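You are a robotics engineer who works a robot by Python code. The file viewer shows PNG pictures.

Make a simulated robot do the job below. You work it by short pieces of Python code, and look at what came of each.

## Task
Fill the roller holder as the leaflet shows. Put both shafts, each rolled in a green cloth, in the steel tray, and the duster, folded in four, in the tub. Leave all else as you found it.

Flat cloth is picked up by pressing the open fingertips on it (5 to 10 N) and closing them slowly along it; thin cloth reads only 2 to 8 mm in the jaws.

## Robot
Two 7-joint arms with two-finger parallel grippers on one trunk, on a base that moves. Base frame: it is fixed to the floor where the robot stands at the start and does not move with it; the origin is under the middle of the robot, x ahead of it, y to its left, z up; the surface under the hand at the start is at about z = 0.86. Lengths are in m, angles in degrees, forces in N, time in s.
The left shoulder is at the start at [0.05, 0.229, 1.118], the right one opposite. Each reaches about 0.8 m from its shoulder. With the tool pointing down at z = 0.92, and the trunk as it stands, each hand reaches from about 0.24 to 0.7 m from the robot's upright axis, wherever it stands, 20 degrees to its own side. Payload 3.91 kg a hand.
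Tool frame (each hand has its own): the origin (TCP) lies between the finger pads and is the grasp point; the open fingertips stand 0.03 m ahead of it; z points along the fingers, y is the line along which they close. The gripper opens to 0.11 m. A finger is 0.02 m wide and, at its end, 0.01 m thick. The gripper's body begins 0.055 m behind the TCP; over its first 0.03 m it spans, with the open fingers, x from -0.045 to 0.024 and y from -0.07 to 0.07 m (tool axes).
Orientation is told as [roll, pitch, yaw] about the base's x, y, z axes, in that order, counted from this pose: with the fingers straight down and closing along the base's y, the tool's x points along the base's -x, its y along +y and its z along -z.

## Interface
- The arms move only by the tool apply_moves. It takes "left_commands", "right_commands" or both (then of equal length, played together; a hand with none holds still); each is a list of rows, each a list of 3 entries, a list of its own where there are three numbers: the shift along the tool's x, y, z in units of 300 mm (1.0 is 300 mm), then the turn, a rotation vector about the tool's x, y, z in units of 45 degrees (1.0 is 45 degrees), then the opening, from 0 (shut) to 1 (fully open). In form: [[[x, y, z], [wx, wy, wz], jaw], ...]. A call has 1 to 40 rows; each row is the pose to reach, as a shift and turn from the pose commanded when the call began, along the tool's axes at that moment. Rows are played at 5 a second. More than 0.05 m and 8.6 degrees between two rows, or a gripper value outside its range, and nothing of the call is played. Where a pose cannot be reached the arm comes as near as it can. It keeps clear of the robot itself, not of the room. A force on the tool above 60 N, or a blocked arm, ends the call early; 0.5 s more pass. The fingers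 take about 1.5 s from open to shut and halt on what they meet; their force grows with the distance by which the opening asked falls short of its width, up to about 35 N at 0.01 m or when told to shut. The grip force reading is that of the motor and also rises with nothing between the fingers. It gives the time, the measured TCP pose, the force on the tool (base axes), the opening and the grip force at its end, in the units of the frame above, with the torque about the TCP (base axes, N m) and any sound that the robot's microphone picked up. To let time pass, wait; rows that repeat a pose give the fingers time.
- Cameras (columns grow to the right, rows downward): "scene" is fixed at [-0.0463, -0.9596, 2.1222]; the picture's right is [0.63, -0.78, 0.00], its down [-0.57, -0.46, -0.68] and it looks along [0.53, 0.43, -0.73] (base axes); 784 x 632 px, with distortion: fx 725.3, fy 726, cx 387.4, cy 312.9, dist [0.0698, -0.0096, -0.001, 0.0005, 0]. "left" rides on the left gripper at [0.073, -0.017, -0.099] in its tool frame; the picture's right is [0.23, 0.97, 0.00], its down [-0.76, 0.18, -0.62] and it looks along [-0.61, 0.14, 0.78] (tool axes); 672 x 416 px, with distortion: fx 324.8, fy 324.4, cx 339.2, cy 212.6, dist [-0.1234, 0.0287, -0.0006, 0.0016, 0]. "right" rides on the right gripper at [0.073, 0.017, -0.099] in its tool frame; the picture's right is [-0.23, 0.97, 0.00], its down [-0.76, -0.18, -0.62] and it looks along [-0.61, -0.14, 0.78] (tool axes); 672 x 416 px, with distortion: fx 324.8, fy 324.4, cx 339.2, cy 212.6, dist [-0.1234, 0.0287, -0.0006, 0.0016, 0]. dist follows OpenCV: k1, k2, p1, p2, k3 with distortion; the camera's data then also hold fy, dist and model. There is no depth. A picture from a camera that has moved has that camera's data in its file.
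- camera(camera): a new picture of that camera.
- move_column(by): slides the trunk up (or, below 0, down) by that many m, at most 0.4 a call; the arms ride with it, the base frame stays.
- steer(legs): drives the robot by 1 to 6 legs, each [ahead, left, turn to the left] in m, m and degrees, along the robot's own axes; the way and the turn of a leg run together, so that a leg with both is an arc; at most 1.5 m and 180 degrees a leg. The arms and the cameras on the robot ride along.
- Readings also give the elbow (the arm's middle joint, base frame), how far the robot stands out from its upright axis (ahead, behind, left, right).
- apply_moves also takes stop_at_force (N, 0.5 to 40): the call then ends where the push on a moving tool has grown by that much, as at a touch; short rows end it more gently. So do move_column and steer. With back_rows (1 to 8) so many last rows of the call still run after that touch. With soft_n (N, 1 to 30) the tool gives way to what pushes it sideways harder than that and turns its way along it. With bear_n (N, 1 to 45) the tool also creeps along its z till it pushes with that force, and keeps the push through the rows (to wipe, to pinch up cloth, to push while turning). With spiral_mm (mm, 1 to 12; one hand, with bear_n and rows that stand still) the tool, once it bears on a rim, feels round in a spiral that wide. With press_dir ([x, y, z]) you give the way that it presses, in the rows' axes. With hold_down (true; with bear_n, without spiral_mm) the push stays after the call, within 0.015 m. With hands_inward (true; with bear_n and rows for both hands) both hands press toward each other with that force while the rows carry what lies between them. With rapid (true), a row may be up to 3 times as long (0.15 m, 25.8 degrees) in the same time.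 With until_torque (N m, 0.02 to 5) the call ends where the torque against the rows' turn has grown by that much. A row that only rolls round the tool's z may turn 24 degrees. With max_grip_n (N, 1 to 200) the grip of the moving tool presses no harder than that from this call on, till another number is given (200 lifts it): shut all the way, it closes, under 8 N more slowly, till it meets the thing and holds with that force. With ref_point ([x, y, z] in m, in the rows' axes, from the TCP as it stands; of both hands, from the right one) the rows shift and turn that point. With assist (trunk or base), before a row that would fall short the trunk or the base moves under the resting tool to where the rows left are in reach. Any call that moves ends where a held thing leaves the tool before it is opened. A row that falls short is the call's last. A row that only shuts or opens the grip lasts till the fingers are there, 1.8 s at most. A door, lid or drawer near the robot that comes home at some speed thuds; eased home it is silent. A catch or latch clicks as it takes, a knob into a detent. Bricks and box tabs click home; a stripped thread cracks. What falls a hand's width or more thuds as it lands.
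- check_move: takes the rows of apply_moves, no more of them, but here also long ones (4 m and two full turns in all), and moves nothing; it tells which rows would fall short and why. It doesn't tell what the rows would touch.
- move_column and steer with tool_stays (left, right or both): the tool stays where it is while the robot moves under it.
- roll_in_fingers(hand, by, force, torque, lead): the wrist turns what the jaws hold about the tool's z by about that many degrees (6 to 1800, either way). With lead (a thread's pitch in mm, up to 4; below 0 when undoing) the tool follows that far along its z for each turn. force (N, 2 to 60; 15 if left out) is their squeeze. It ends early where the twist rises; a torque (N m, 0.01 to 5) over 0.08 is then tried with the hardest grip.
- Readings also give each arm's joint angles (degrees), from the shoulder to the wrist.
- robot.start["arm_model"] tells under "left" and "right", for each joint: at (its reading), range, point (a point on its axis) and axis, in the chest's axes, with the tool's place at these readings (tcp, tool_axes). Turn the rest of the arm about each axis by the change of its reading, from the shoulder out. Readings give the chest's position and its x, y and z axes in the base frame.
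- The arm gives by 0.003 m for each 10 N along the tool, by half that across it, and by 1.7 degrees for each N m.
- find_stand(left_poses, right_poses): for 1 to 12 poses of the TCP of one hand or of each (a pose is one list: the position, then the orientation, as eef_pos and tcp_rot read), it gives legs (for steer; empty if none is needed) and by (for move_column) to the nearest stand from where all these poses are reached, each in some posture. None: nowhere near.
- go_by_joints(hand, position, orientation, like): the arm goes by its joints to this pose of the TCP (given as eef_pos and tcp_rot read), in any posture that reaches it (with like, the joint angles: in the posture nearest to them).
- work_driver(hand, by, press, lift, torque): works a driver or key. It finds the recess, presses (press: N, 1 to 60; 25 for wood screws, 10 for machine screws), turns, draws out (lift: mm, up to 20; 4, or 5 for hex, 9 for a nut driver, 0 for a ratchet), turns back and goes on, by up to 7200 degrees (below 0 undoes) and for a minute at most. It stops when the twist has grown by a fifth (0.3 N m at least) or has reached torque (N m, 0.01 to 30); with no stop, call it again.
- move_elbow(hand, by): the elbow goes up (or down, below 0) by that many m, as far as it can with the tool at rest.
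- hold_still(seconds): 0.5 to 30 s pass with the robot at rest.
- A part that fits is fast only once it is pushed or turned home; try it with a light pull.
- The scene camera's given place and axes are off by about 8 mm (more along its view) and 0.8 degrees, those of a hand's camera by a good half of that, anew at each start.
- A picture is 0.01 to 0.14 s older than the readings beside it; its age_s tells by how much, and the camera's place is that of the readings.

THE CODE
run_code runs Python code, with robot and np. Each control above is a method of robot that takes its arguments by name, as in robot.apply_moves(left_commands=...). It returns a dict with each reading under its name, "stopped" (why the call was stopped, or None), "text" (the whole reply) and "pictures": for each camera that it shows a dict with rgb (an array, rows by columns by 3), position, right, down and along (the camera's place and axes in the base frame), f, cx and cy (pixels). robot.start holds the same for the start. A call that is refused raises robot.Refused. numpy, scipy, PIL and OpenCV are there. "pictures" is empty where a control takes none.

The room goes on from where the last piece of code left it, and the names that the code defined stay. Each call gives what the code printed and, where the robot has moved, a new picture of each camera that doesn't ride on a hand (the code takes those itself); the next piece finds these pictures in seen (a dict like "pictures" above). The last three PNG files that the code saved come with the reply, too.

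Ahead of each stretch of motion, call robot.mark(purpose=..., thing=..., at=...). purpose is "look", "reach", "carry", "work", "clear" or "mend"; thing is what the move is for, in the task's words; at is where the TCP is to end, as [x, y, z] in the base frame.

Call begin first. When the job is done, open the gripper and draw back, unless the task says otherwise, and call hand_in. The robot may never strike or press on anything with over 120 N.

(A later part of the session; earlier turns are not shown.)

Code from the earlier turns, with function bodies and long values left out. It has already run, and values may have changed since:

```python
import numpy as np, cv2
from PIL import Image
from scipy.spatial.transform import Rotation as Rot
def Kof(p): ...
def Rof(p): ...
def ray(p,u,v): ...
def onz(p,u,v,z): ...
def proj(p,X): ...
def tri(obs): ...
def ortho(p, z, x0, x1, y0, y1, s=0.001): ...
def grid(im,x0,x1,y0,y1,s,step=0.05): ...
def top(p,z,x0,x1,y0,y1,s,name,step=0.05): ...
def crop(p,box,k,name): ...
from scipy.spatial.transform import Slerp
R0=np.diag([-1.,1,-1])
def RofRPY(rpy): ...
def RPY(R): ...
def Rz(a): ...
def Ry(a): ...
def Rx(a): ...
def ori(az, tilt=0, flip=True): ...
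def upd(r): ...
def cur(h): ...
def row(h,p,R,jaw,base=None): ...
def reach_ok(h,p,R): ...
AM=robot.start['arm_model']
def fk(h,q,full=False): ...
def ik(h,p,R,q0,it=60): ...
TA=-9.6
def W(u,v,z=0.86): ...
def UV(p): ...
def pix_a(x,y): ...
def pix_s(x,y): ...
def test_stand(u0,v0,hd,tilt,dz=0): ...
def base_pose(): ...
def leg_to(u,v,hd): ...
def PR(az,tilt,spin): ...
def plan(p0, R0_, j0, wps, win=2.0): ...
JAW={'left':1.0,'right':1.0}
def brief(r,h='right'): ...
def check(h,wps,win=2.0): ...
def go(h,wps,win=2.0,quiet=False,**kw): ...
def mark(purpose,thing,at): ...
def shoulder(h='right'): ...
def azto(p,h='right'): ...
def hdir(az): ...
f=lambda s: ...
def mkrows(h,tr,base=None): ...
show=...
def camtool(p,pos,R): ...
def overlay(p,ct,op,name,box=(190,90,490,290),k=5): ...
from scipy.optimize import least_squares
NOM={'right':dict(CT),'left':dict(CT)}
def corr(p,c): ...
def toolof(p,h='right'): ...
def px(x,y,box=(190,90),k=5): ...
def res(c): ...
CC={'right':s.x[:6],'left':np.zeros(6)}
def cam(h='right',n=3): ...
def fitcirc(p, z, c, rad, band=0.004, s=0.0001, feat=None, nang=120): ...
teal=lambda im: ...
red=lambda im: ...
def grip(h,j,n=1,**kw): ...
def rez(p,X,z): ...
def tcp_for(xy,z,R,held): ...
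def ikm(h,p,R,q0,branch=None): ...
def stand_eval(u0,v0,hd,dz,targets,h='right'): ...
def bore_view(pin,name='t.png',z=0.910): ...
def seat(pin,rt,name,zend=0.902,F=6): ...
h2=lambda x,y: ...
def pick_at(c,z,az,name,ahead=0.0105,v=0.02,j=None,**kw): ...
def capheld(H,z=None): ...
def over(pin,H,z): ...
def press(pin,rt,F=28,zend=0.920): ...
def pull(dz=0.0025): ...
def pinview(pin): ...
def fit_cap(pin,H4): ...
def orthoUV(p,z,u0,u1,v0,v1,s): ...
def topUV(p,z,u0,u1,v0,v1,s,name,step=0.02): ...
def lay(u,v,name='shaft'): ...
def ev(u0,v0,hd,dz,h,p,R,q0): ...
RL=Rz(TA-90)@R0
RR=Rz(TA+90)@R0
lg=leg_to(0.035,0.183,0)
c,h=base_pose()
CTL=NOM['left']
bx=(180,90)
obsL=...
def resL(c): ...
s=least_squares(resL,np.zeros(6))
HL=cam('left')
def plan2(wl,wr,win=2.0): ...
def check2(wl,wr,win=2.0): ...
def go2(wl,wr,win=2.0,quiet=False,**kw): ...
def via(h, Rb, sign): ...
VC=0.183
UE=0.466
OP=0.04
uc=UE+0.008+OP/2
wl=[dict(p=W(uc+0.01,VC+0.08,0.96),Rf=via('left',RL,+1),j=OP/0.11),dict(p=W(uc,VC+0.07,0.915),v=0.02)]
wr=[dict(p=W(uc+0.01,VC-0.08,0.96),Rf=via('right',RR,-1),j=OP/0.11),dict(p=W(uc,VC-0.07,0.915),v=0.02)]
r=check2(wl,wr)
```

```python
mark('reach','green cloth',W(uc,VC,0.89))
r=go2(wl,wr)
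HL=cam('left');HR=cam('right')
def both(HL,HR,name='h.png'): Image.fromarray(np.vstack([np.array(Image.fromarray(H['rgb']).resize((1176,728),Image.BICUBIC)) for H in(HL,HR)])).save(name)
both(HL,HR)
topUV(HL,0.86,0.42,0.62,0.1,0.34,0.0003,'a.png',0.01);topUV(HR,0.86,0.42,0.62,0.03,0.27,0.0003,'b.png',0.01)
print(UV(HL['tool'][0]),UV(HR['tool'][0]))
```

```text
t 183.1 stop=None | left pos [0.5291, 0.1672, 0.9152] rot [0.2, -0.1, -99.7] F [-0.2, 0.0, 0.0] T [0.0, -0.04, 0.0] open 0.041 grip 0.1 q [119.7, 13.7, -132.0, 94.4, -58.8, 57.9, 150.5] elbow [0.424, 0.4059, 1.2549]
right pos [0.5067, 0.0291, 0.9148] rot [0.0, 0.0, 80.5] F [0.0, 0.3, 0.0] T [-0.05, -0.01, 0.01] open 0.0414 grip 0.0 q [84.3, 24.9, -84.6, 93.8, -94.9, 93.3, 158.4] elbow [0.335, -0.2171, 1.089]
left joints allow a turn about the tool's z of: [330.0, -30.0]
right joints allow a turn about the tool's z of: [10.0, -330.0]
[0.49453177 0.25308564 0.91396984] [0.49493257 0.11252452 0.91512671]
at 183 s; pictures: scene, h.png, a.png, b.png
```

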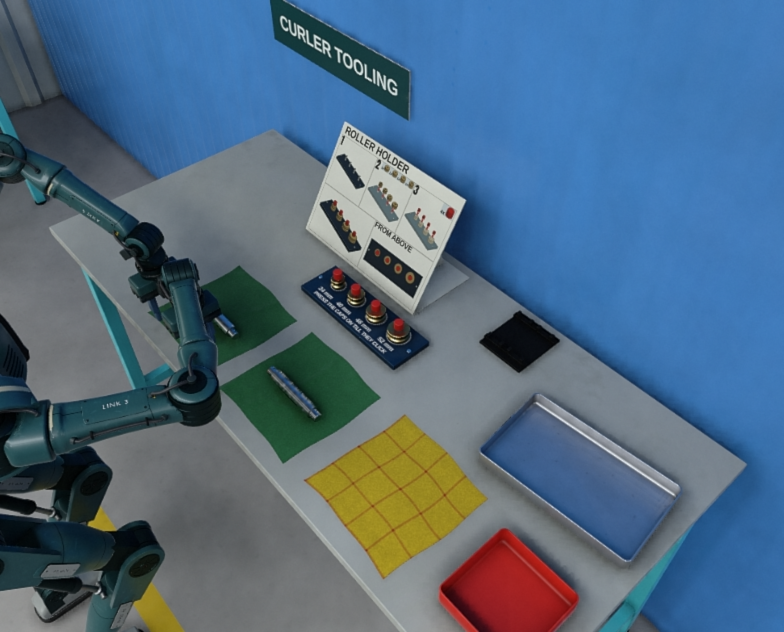

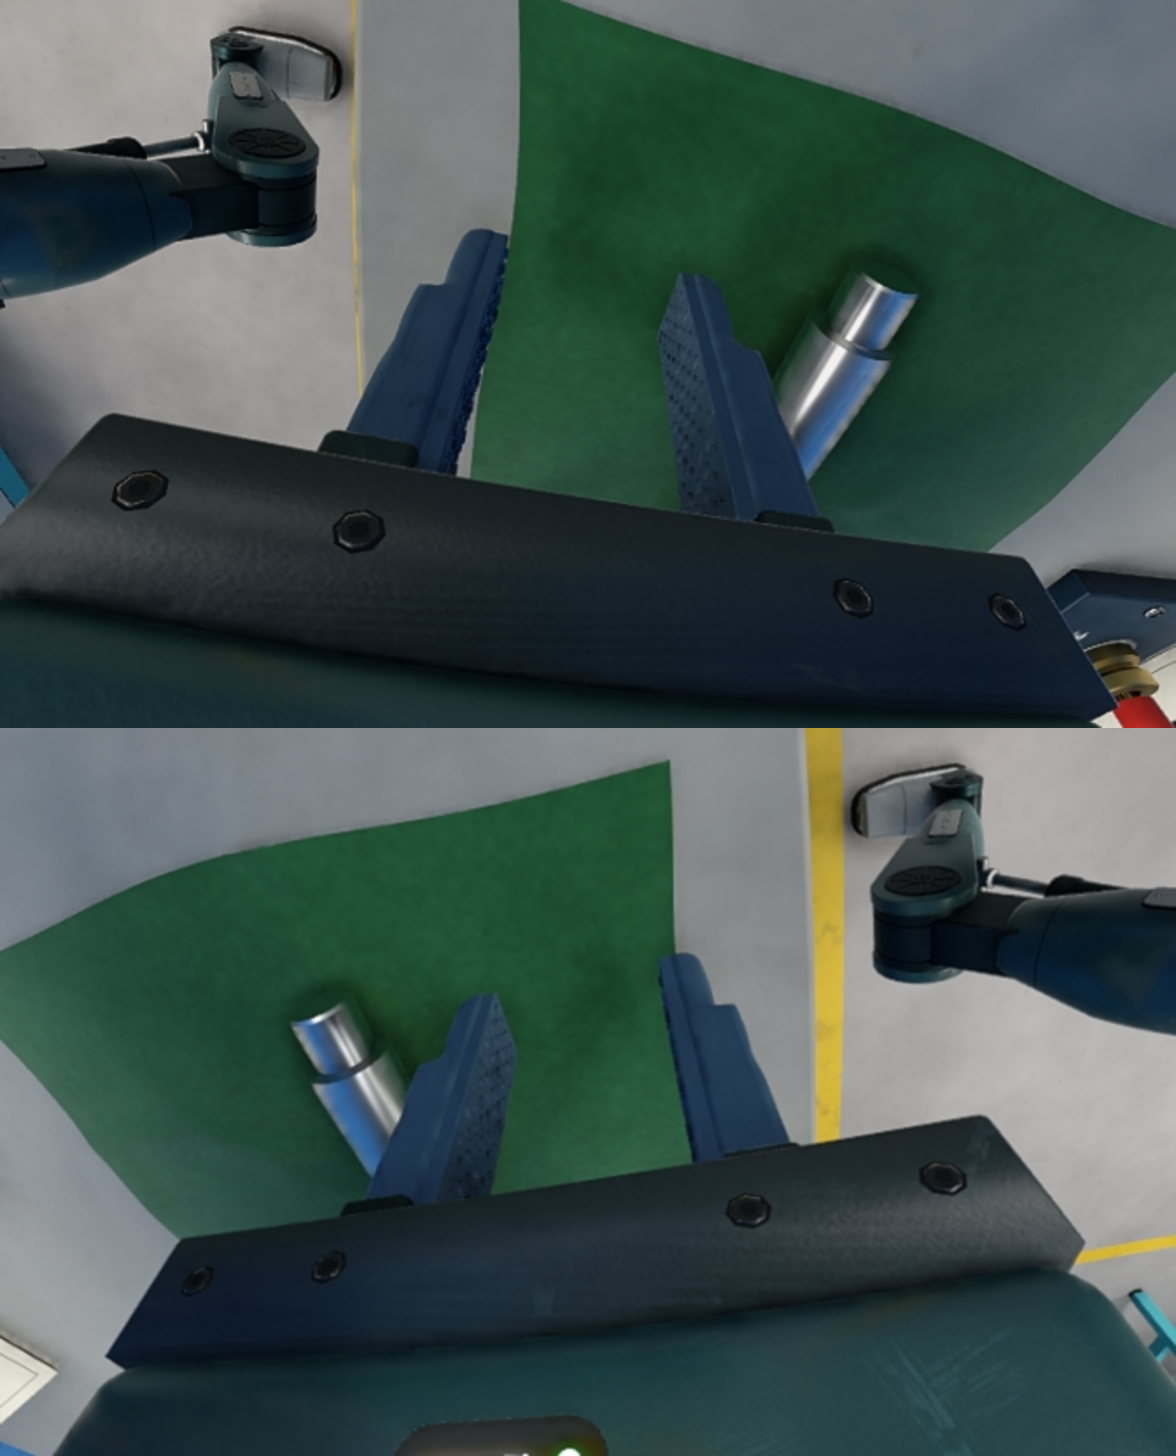

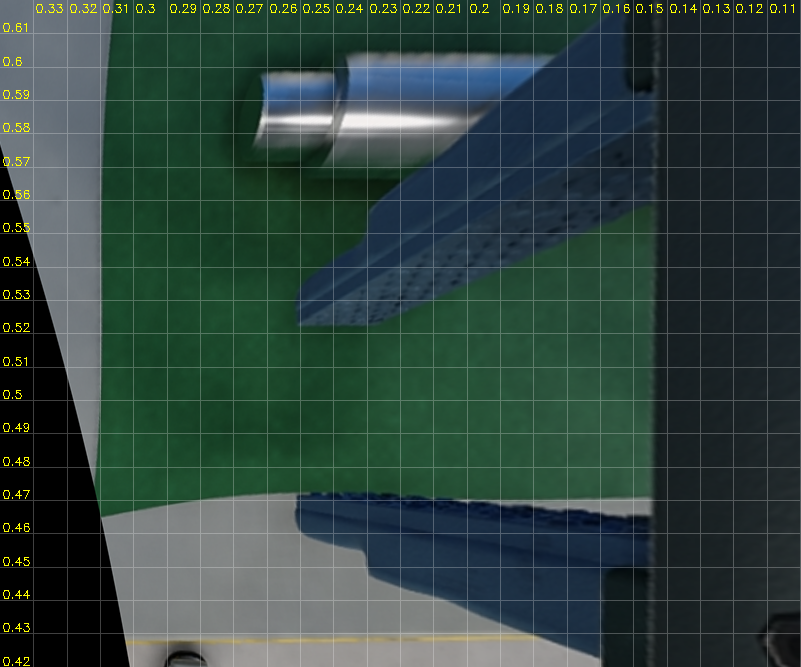

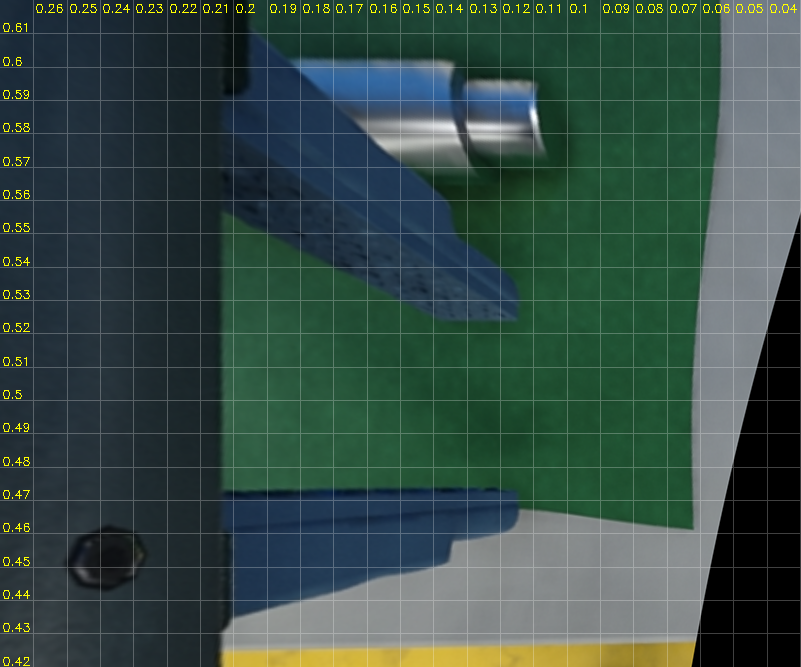

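```python
UH=Rz(TA)@np.array([1.,0,0]); VH=Rz(TA)@np.array([0,1.,0]); ZH=np.array([0,0,1.])
def pinch2(shift,op,F=7,nstill=6,nclose=9,hands=('left','right')):
    kw={}
    for h in hands:
        p,R=cur(h); sh=shift[h] if isinstance(shift,dict) else shift
        rows=[row(h,p,R,op/0.11)]*nstill+[row(h,p+sh*s,R,op/0.11*(1-s)) for s in np.arange(1,nclose+1)/nclose]+[row(h,p+sh,R,0)]*2
        kw[h+'_commands']=rows; JAW[h]=0.0
    r=upd(robot.apply_moves(bear_n=F,**kw)); brief(r,list(hands)); return r
go2([dict(p=W(0.4992,VC+0.07,0.895),R=RL,v=0.012)],[dict(p=W(0.4945,VC-0.07,0.895),R=RR,v=0.012)],quiet=True)
mark('work','green cloth',W(0.517,VC,0.89))
r=pinch2(0.018*UH,OP)
HL=cam('left');HR=cam('right');both(HL,HR)
print(UV(cur('left')[0]),UV(cur('right')[0]))
```

```text
t 188.1 stop=None | left pos [0.5523, 0.1627, 0.8907] rot [-0.1, 0.2, -99.7] F [-1.4, -0.1, 6.3] T [0.0, 0.0, -0.01] open 0.002 grip 35.2 q [114.6, 11.7, -132.6, 87.2, -59.1, 58.1, 147.1] elbow [0.435, 0.3931, 1.2309]
right pos [0.5227, 0.0263, 0.8919] rot [0.0, -0.4, 80.4] F [-1.1, 0.5, 7.3] T [-0.02, 0.1, 0.01] open 0.0074 grip 11.3 q [82.2, 23.6, -85.6, 89.1, -96.9, 90.8, 155.1] elbow [0.337, -0.211, 1.0779]
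left_mean force: [-1.43, 0.04, 6.93]
right_mean force: [-1.23, 0.39, 7.37]
left joints allow a turn about the tool's z of: [320.0, -30.0]
right joints allow a turn about the tool's z of: [20.0, -320.0]
[0.51743234 0.25252793 0.8907    ] [0.51099411 0.11310172 0.8919    ]
at 188 s; pictures: scene, h.png
```

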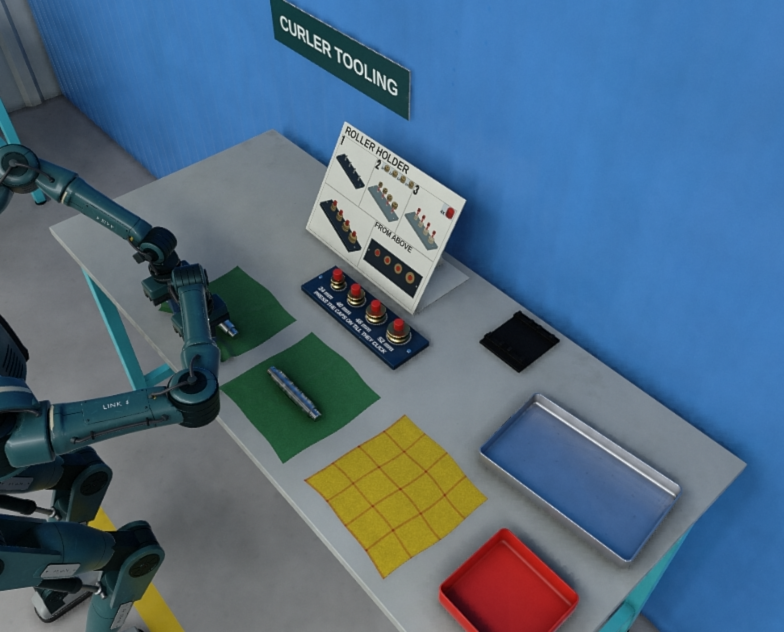

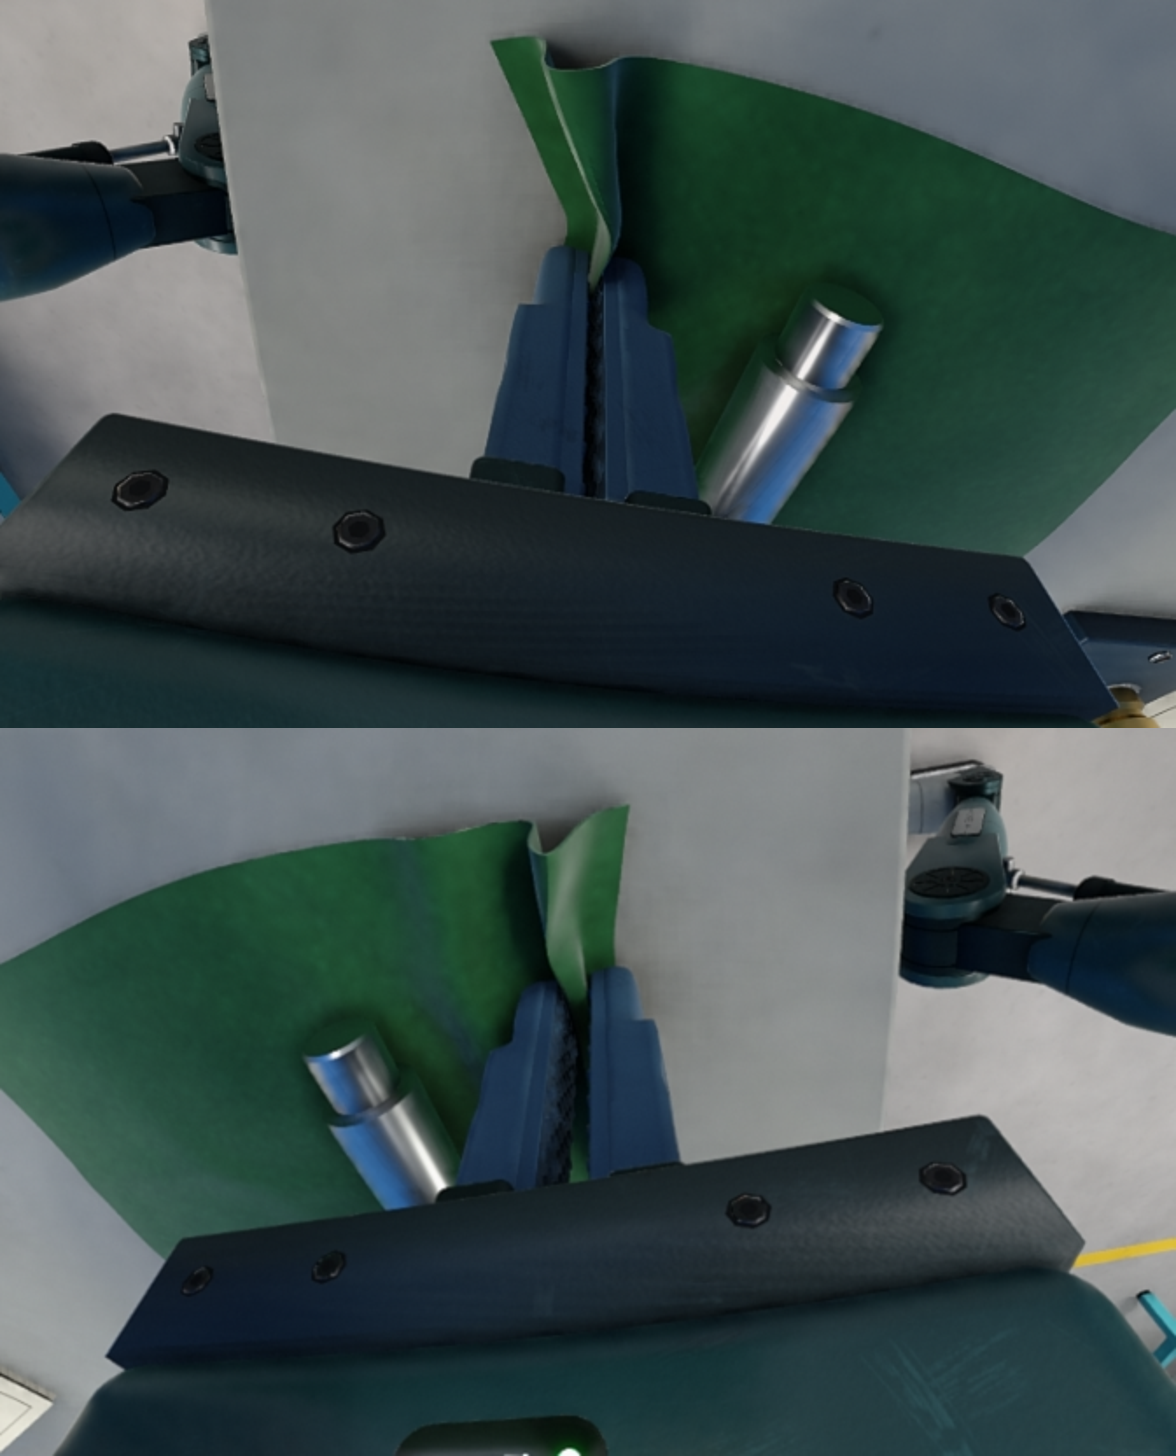

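```python
arc=[(-0.052,0.006),(-0.038,0.024),(-0.015,0.032),(0.008,0.027),(0.03,0.022),(0.047,0.014),(0.052,0.005)]
def arcwp(h,uc,v,R,arc,sp=0.008): return [dict(p=W(uc+a,v,0.875+b+0.03),R=R,v=sp) for a,b in arc]
wl=arcwp('left',0.5755,VC+0.07,RL,arc); wr=arcwp('right',0.572,VC-0.07,RR,arc)
r=check2(wl,wr,1.5)
if 'every row' in r['text']:
    mark('work','green cloth',W(0.626,VC,0.91))
    r=go2(wl,wr,1.5,stop_at_force=15)
    HL=cam('left');HR=cam('right');both(HL,HR)
    print(UV(cur('left')[0]),UV(cur('right')[0]))
```

```text
20 rows every row is in reach
t 194.5 stop=None | left pos [0.6607, 0.1453, 0.9067] rot [0.0, 0.1, -99.5] F [-0.5, -2.4, 0.4] T [-0.05, 0.01, -0.01] open 0.002 grip 35.7 q [102.1, 3.7, -125.0, 49.3, -57.5, 73.7, 127.3] elbow [0.4489, 0.345, 1.1699]
right pos [0.6348, 0.0068, 0.9068] rot [0.0, 0.2, 80.4] F [0.5, 2.5, 0.1] T [0.02, -0.04, 0.0] open 0.0072 grip 11.4 q [85.7, 8.2, -85.0, 50.1, -96.2, 90.8, 131.6] elbow [0.3699, -0.134, 1.0949]
left joints allow a turn about the tool's z of: [300.0, -50.0]
right joints allow a turn about the tool's z of: [40.0, -300.0]
[0.62721608 0.25344934 0.9067    ] [0.62477626 0.11256957 0.9068    ]
at 195 s; pictures: scene, h.png
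```

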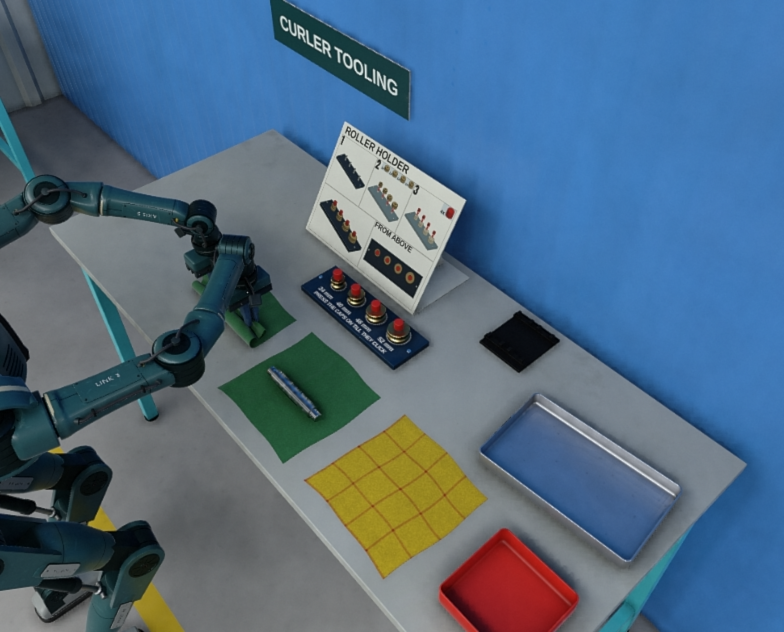

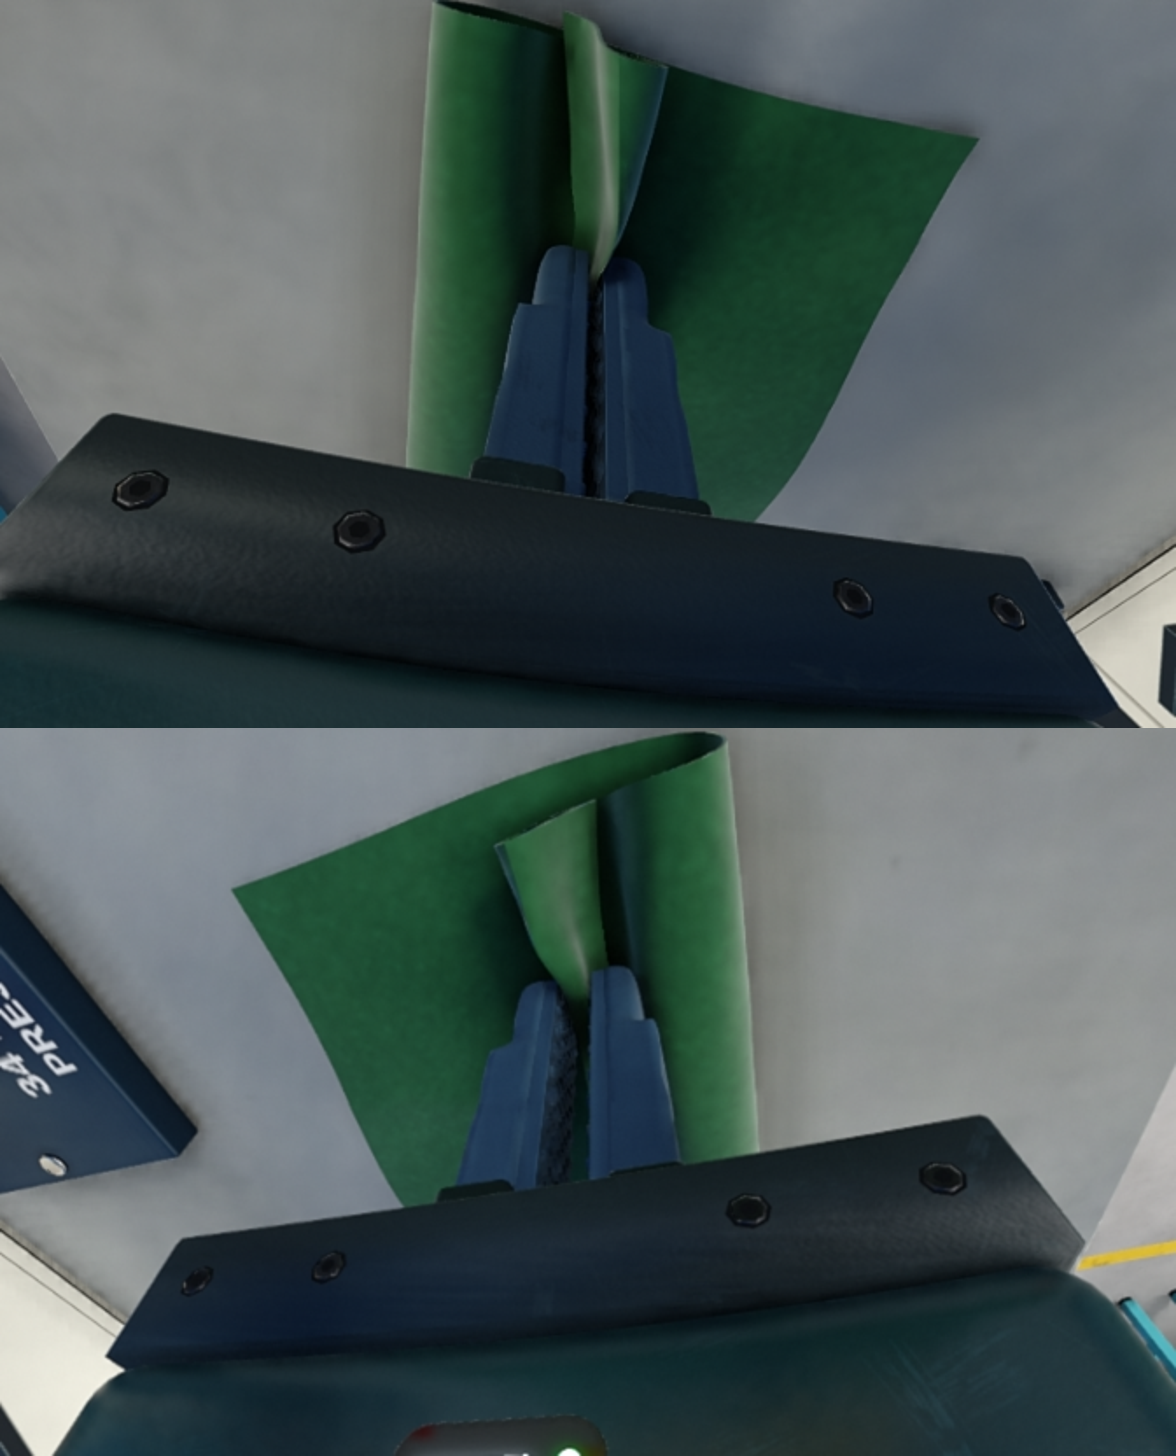

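```python
pl,pr=cur('left')[0],cur('right')[0]
mark('clear','green cloth',pr+0.02*UH+0.05*ZH)
def rel(p): return [dict(p=p+0.016*UH-0.004*ZH,j=0.03/0.11,n=4),dict(p=p+0.02*UH+0.01*ZH,n=2),dict(p=p+0.015*UH+0.06*ZH,v=0.02)]
r=go2(rel(pl),rel(pr),1.5)
HL=cam('left');HR=cam('right');both(HL,HR)
topUV(HL,0.876,0.52,0.76,0.1,0.34,0.0003,'a.png',0.01);topUV(HR,0.876,0.52,0.76,0.03,0.27,0.0003,'b.png',0.01)
```

```text
t 197.1 stop=None | left pos [0.6759, 0.1437, 0.9664] rot [-0.3, -0.2, -99.3] F [-0.2, -0.1, 0.1] T [0.0, -0.02, -0.01] open 0.0292 grip 0.1 q [104.7, 1.0, -122.3, 39.8, -55.5, 82.5, 122.5] elbow [0.4431, 0.331, 1.1849]
right pos [0.6496, 0.0044, 0.9666] rot [0.1, 0.2, 80.4] F [0.3, -0.1, -0.1] T [-0.01, 0.03, 0.0] open 0.0299 grip 0.0 q [91.7, 4.2, -83.3, 41.2, -94.2, 96.0, 126.8] elbow [0.3751, -0.113, 1.1281]
left joints allow a turn about the tool's z of: [290.0, -50.0]
right joints allow a turn about the tool's z of: [40.0, -290.0]
at 197 s; pictures: scene, h.png, a.png, b.png
```

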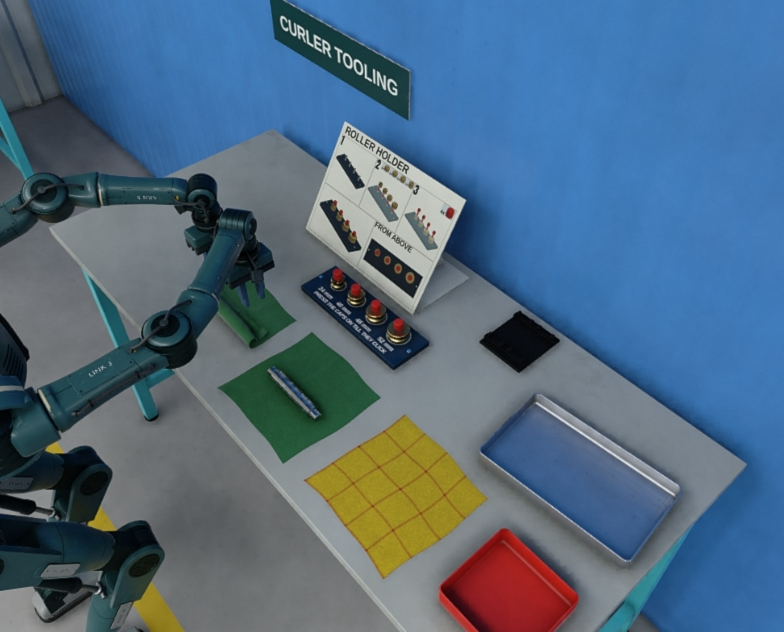

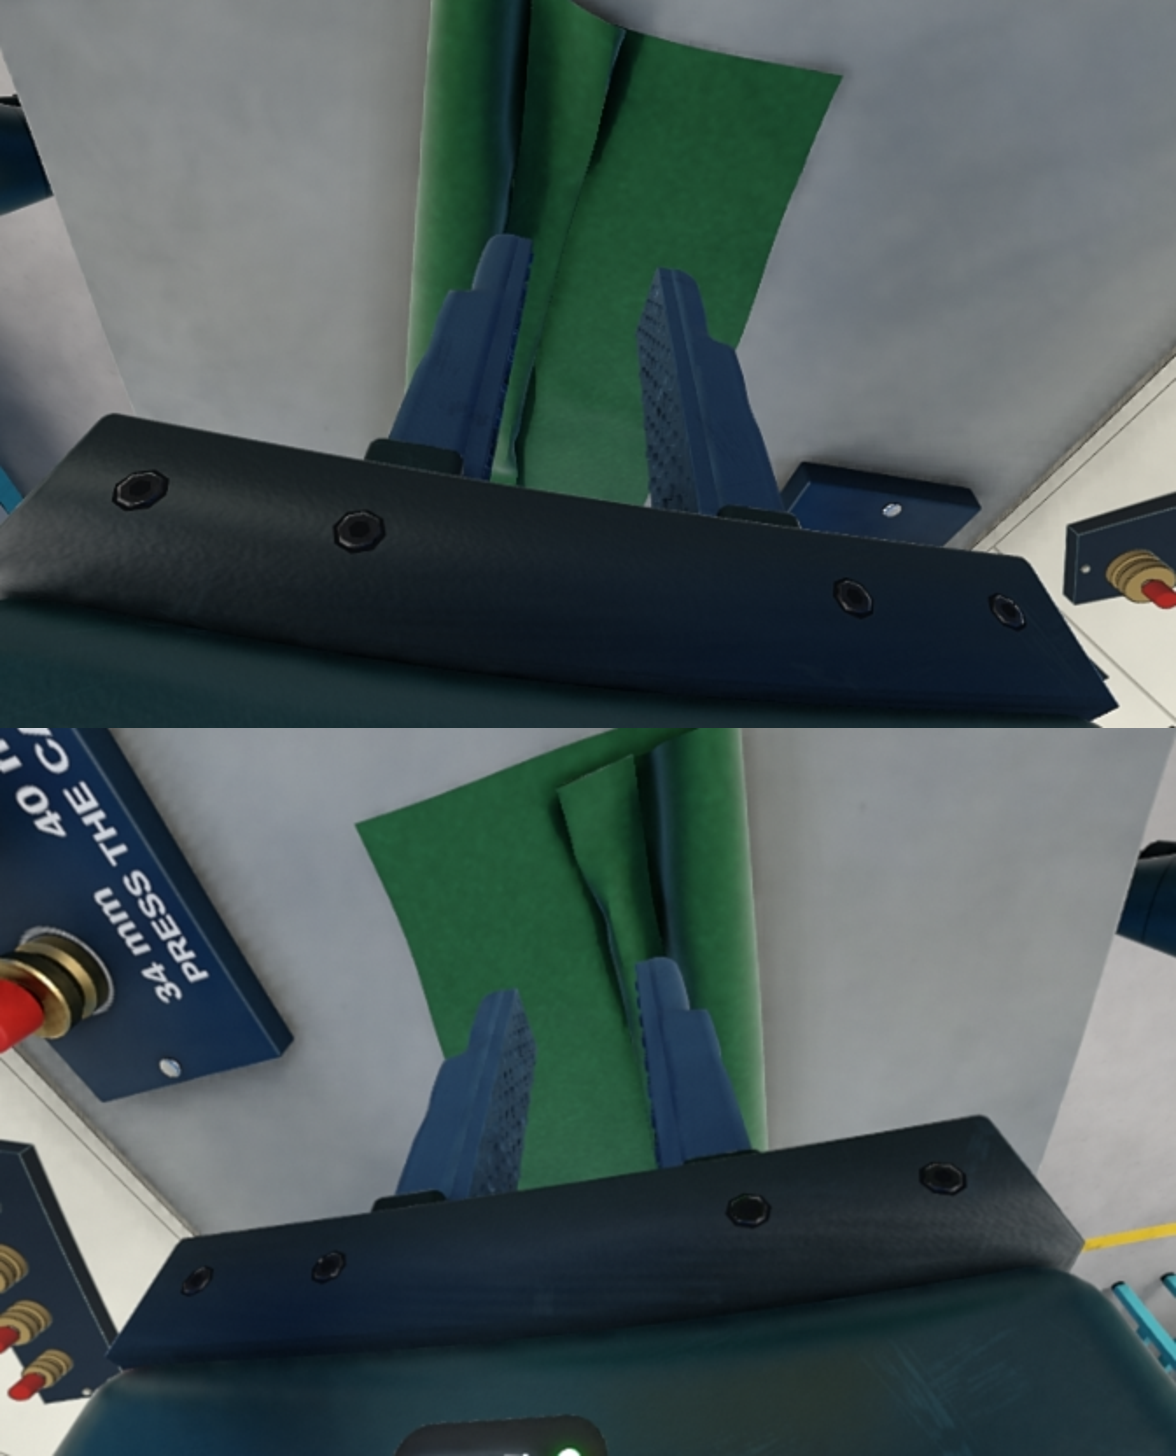

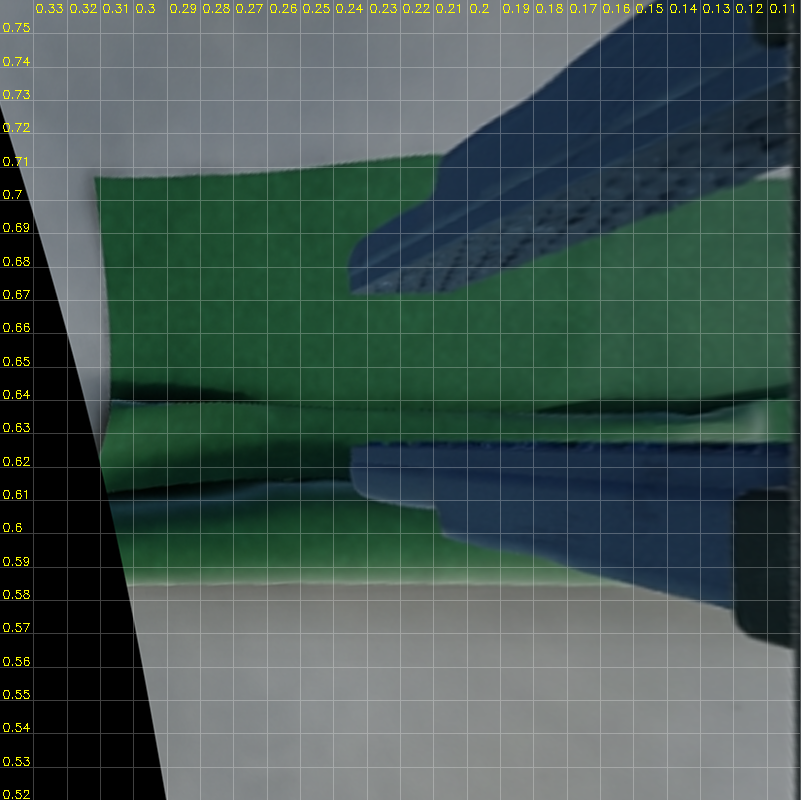

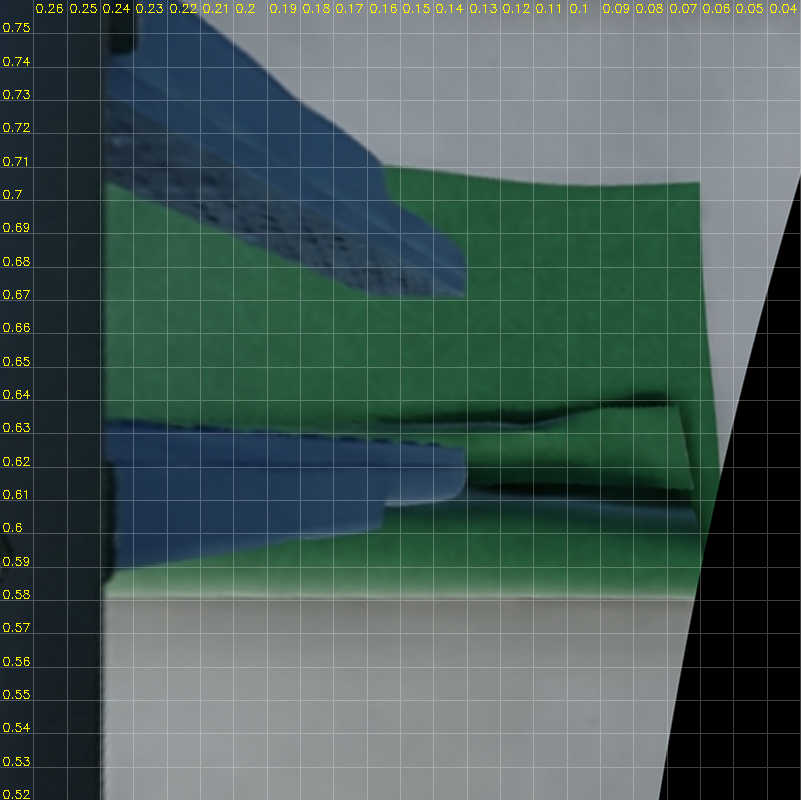

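```python
BETA=21.0
def palm(uc,vc,s,r=0.016,beta=BETA,zt=0.861):
    b=np.radians(beta); zd=np.array([np.cos(b),-np.sin(b)]); n=np.array([np.sin(b),np.cos(b)])
    t=np.array([uc,zt+r])+(r+0.01)*n-s*zd
    return W(t[0],vc,t[1])
RP=PR(TA,90-BETA,180)
def fpalm(h,sign):
    y0=RPY(cur(h)[1])[2]; sp0=y0-TA
    sp1=sp0+((180-sp0)%360 if sign>0 else -((sp0-180)%360))
    return lambda s: PR(TA,(90-BETA)*s,sp0+(sp1-sp0)*s)
g=palm(0.599,0.186,0.025); print(UV(g))
wl=[dict(p=g+[0,0,0.06]+0.01*VH,Rf=fpalm('left',-1),j=0.085/0.11),dict(p=g+[0,0,0.012],v=0.018)]
wr=[dict(p=W(0.56,0.0,0.99),v=0.035),dict(p=W(0.47,-0.09,0.99),j=OP/0.11),dict(n=9)]
r=check2(wl,wr)
tl,tr=plan2(wl,wr)
extra=[(palm(0.599+d,0.186,0.025-d),RP,0.8) for d in (0,0.028,0.055)]+[(palm(0.654,0.186,0.025),RP,0.8),(palm(0.71,0.186,-0.03),RP,0.8)]
print(robot.check_move(left_commands=mkrows('left',tl+extra),right_commands=mkrows('right',tr+[tr[-1]]*5))['text'])
```

```text
[0.58497806 0.186      0.91023229]
20 rows every row is in reach
every row is in reach
at 197 s; pictures: scene
```

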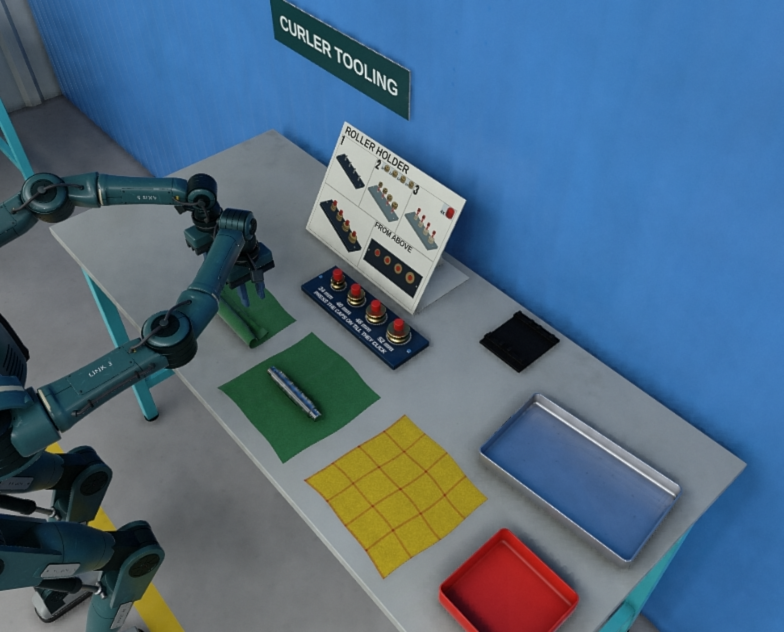

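```python
mark('reach','shaft in its green cloth',g)
r=go2(wl,wr)
HL=cam('left'); show(HL); crop(cam('scene',4),(110,220,330,400),5,'a.png')
topUV(HL,0.877,0.52,0.76,0.04,0.34,0.0003,'b.png',0.01); print(UV(cur('left')[0]))
```

```text
t 201.6 stop=None | left pos [0.6081, 0.0861, 0.9223] rot [0.1, 69.2, 170.3] F [-0.5, 0.2, 0.8] T [0.01, 0.07, -0.01] open 0.0841 grip 0.1 q [111.0, -2.4, -137.8, 101.3, -150.3, 71.4, 136.7] elbow [0.4317, 0.3179, 1.2131]
right pos [0.4481, -0.1661, 0.9905] rot [-0.3, 0.4, 80.3] F [0.2, 0.3, 0.0] T [-0.05, 0.02, 0.0] open 0.0398 grip 0.1 q [90.0, 57.5, -78.0, 106.3, -87.1, 101.5, 139.1] elbow [0.2079, -0.3362, 1.12]
left joints allow a turn about the tool's z of: [320.0, -60.0]
right joints allow a turn about the tool's z of: [30.0, -310.0]
[0.5852254  0.18630633 0.9223    ]
at 202 s; pictures: scene, h.png, a.png, b.png
```

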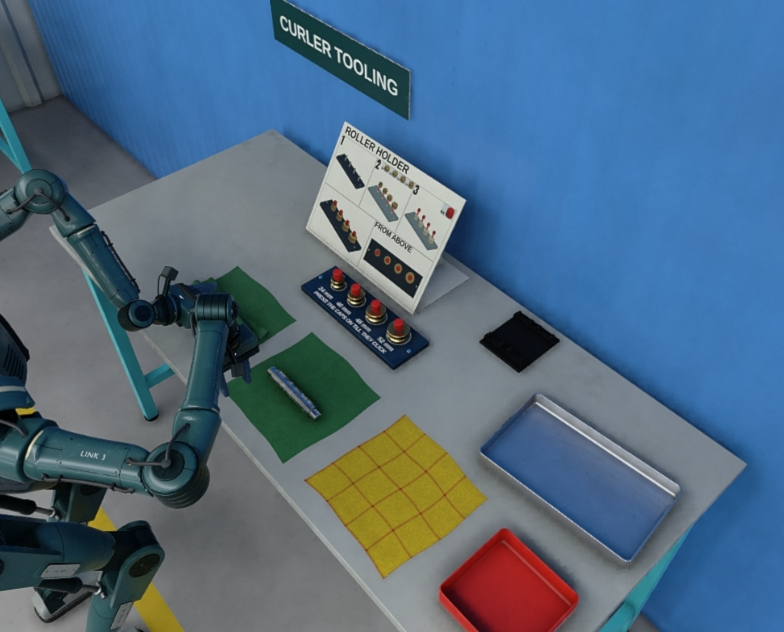

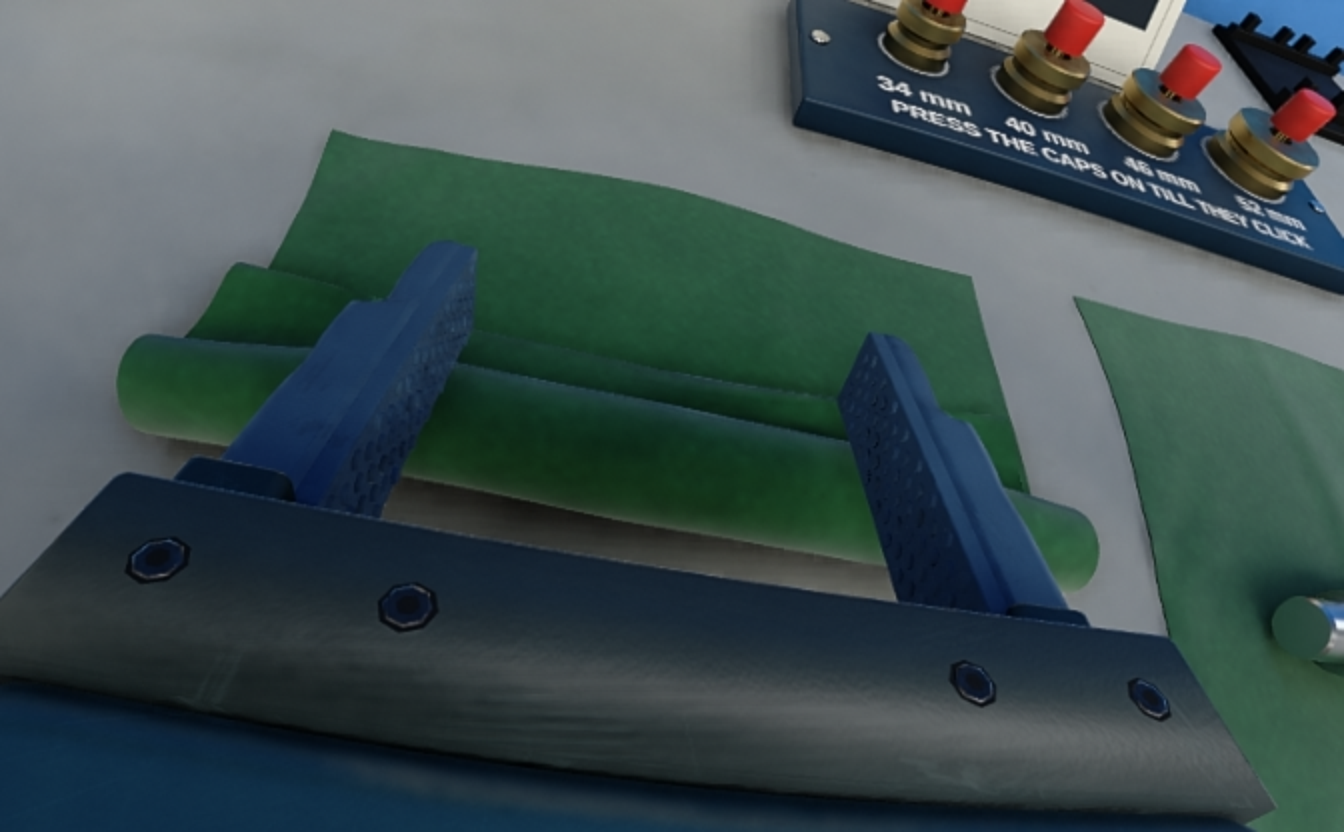

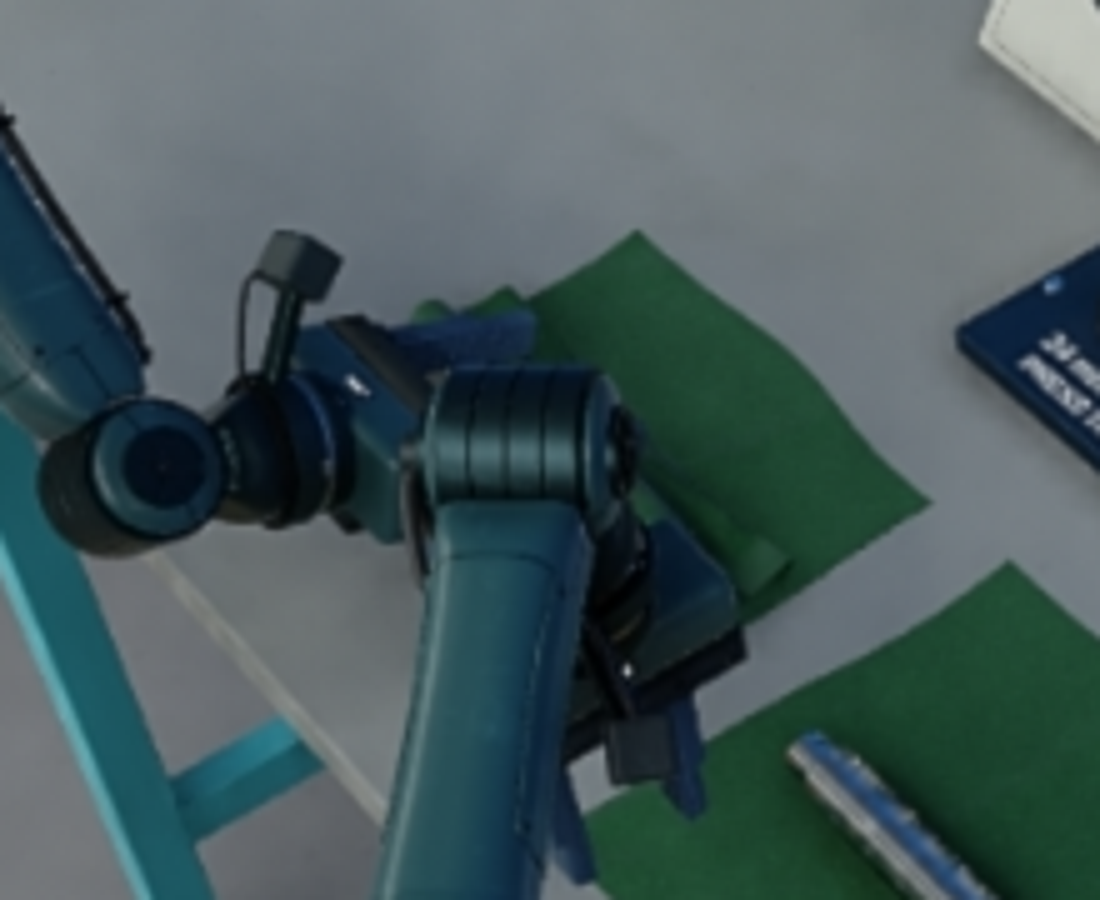

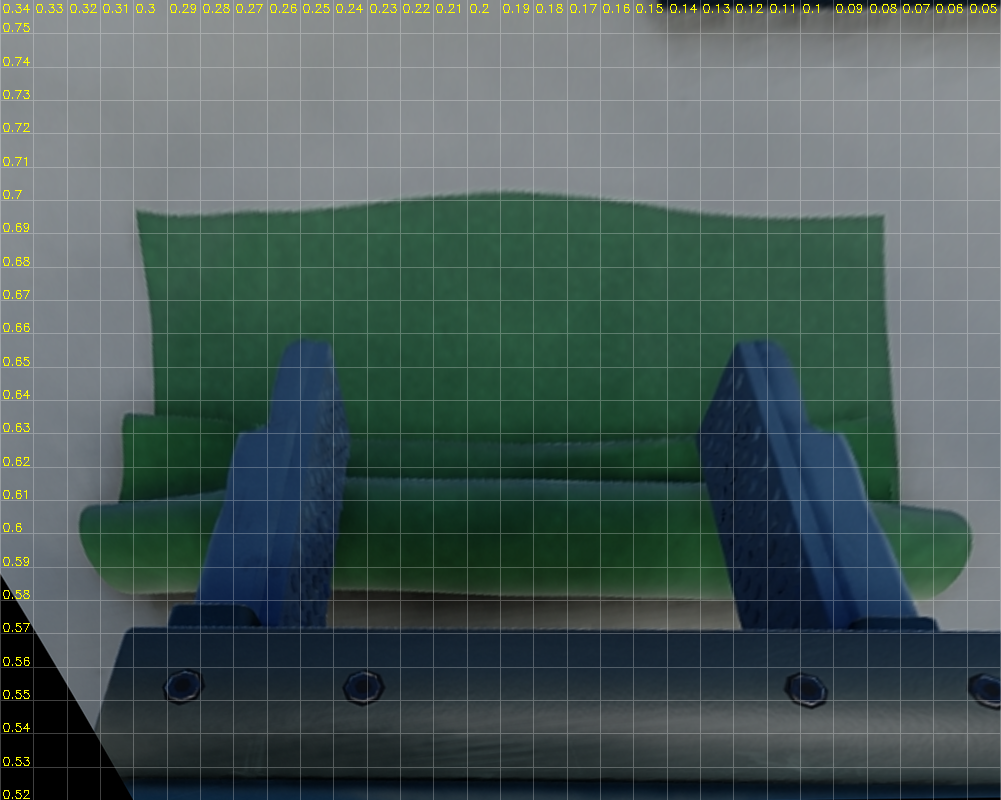

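```python
def stroke(h,d,F=8,sp=0.008,nstill=3):
    p,R=cur(h); b=np.radians(BETA); D=d*((1+np.cos(b))*UH-np.sin(b)*ZH)
    n=int(np.ceil(np.linalg.norm(D)/sp)); ss=np.arange(1,n+1)/n; ss=0.7*ss+0.3*(1-np.cos(np.pi*ss))/2
    rows=[row(h,p,R,JAW[h])]*nstill+[row(h,p+D*s,R,JAW[h]) for s in ss]
    mark('work','shaft in its green cloth',p+D)
    r=upd(robot.apply_moves(bear_n=F,press_dir=[float(x) for x in R.T@(-ZH)],**{h+'_commands':rows})); brief(r,h); print(UV(cur(h)[0]), 'planned',UV(p+D)); return r
r=go('left',[dict(p=g-[0,0,0.008],R=RP,v=0.004)],win=1,stop_at_force=4)
print(UV(cur('left')[0]))
if r['stopped']:
    r=stroke('left',0.052)
HL=cam('left'); show(HL); crop(cam('scene',4),(110,220,330,400),5,'a.png')
topUV(HL,0.877,0.56,0.78,0.04,0.34,0.0003,'b.png',0.01)
```

```text
t 203.5 stop=stopped in row 6 (left hand): the force on the tool changed by as much as was asked; the commanded pose now lies on the row's line, as far along as the tool got | left pos [0.6086, 0.0854, 0.9069] rot [0.0, 69.2, 170.2] F [0.0, 0.4, 1.5] T [0.02, 0.11, -0.07] open 0.0841 grip 0.1 q [108.9, -3.4, -139.0, 99.8, -151.6, 71.5, 138.0] elbow [0.4341, 0.3121, 1.2019]
left joints allow a turn about the tool's z of: [320.0, -50.0]
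stopped in row 6 (left hand): the force on the tool changed by as much as was asked; the commanded pose now lies on the row's line, as far along as the tool got
[0.58583514 0.18569952 0.9069    ]
t 207.1 stop=None | left pos [0.7063, 0.0692, 0.8893] rot [-0.6, 68.8, 169.8] F [-2.6, 1.2, 7.1] T [0.13, 0.46, -0.04] open 0.0841 grip 0.1 q [100.0, -4.1, -139.5, 74.2, -152.0, 55.1, 128.1] elbow [0.443, 0.307, 1.1551]
left joints allow a turn about the tool's z of: [300.0, -60.0]
[0.6848686  0.18601969 0.8893    ] planned [0.68638132 0.18569952 0.88826487]
at 207 s; pictures: scene, h.png, a.png, b.png
```

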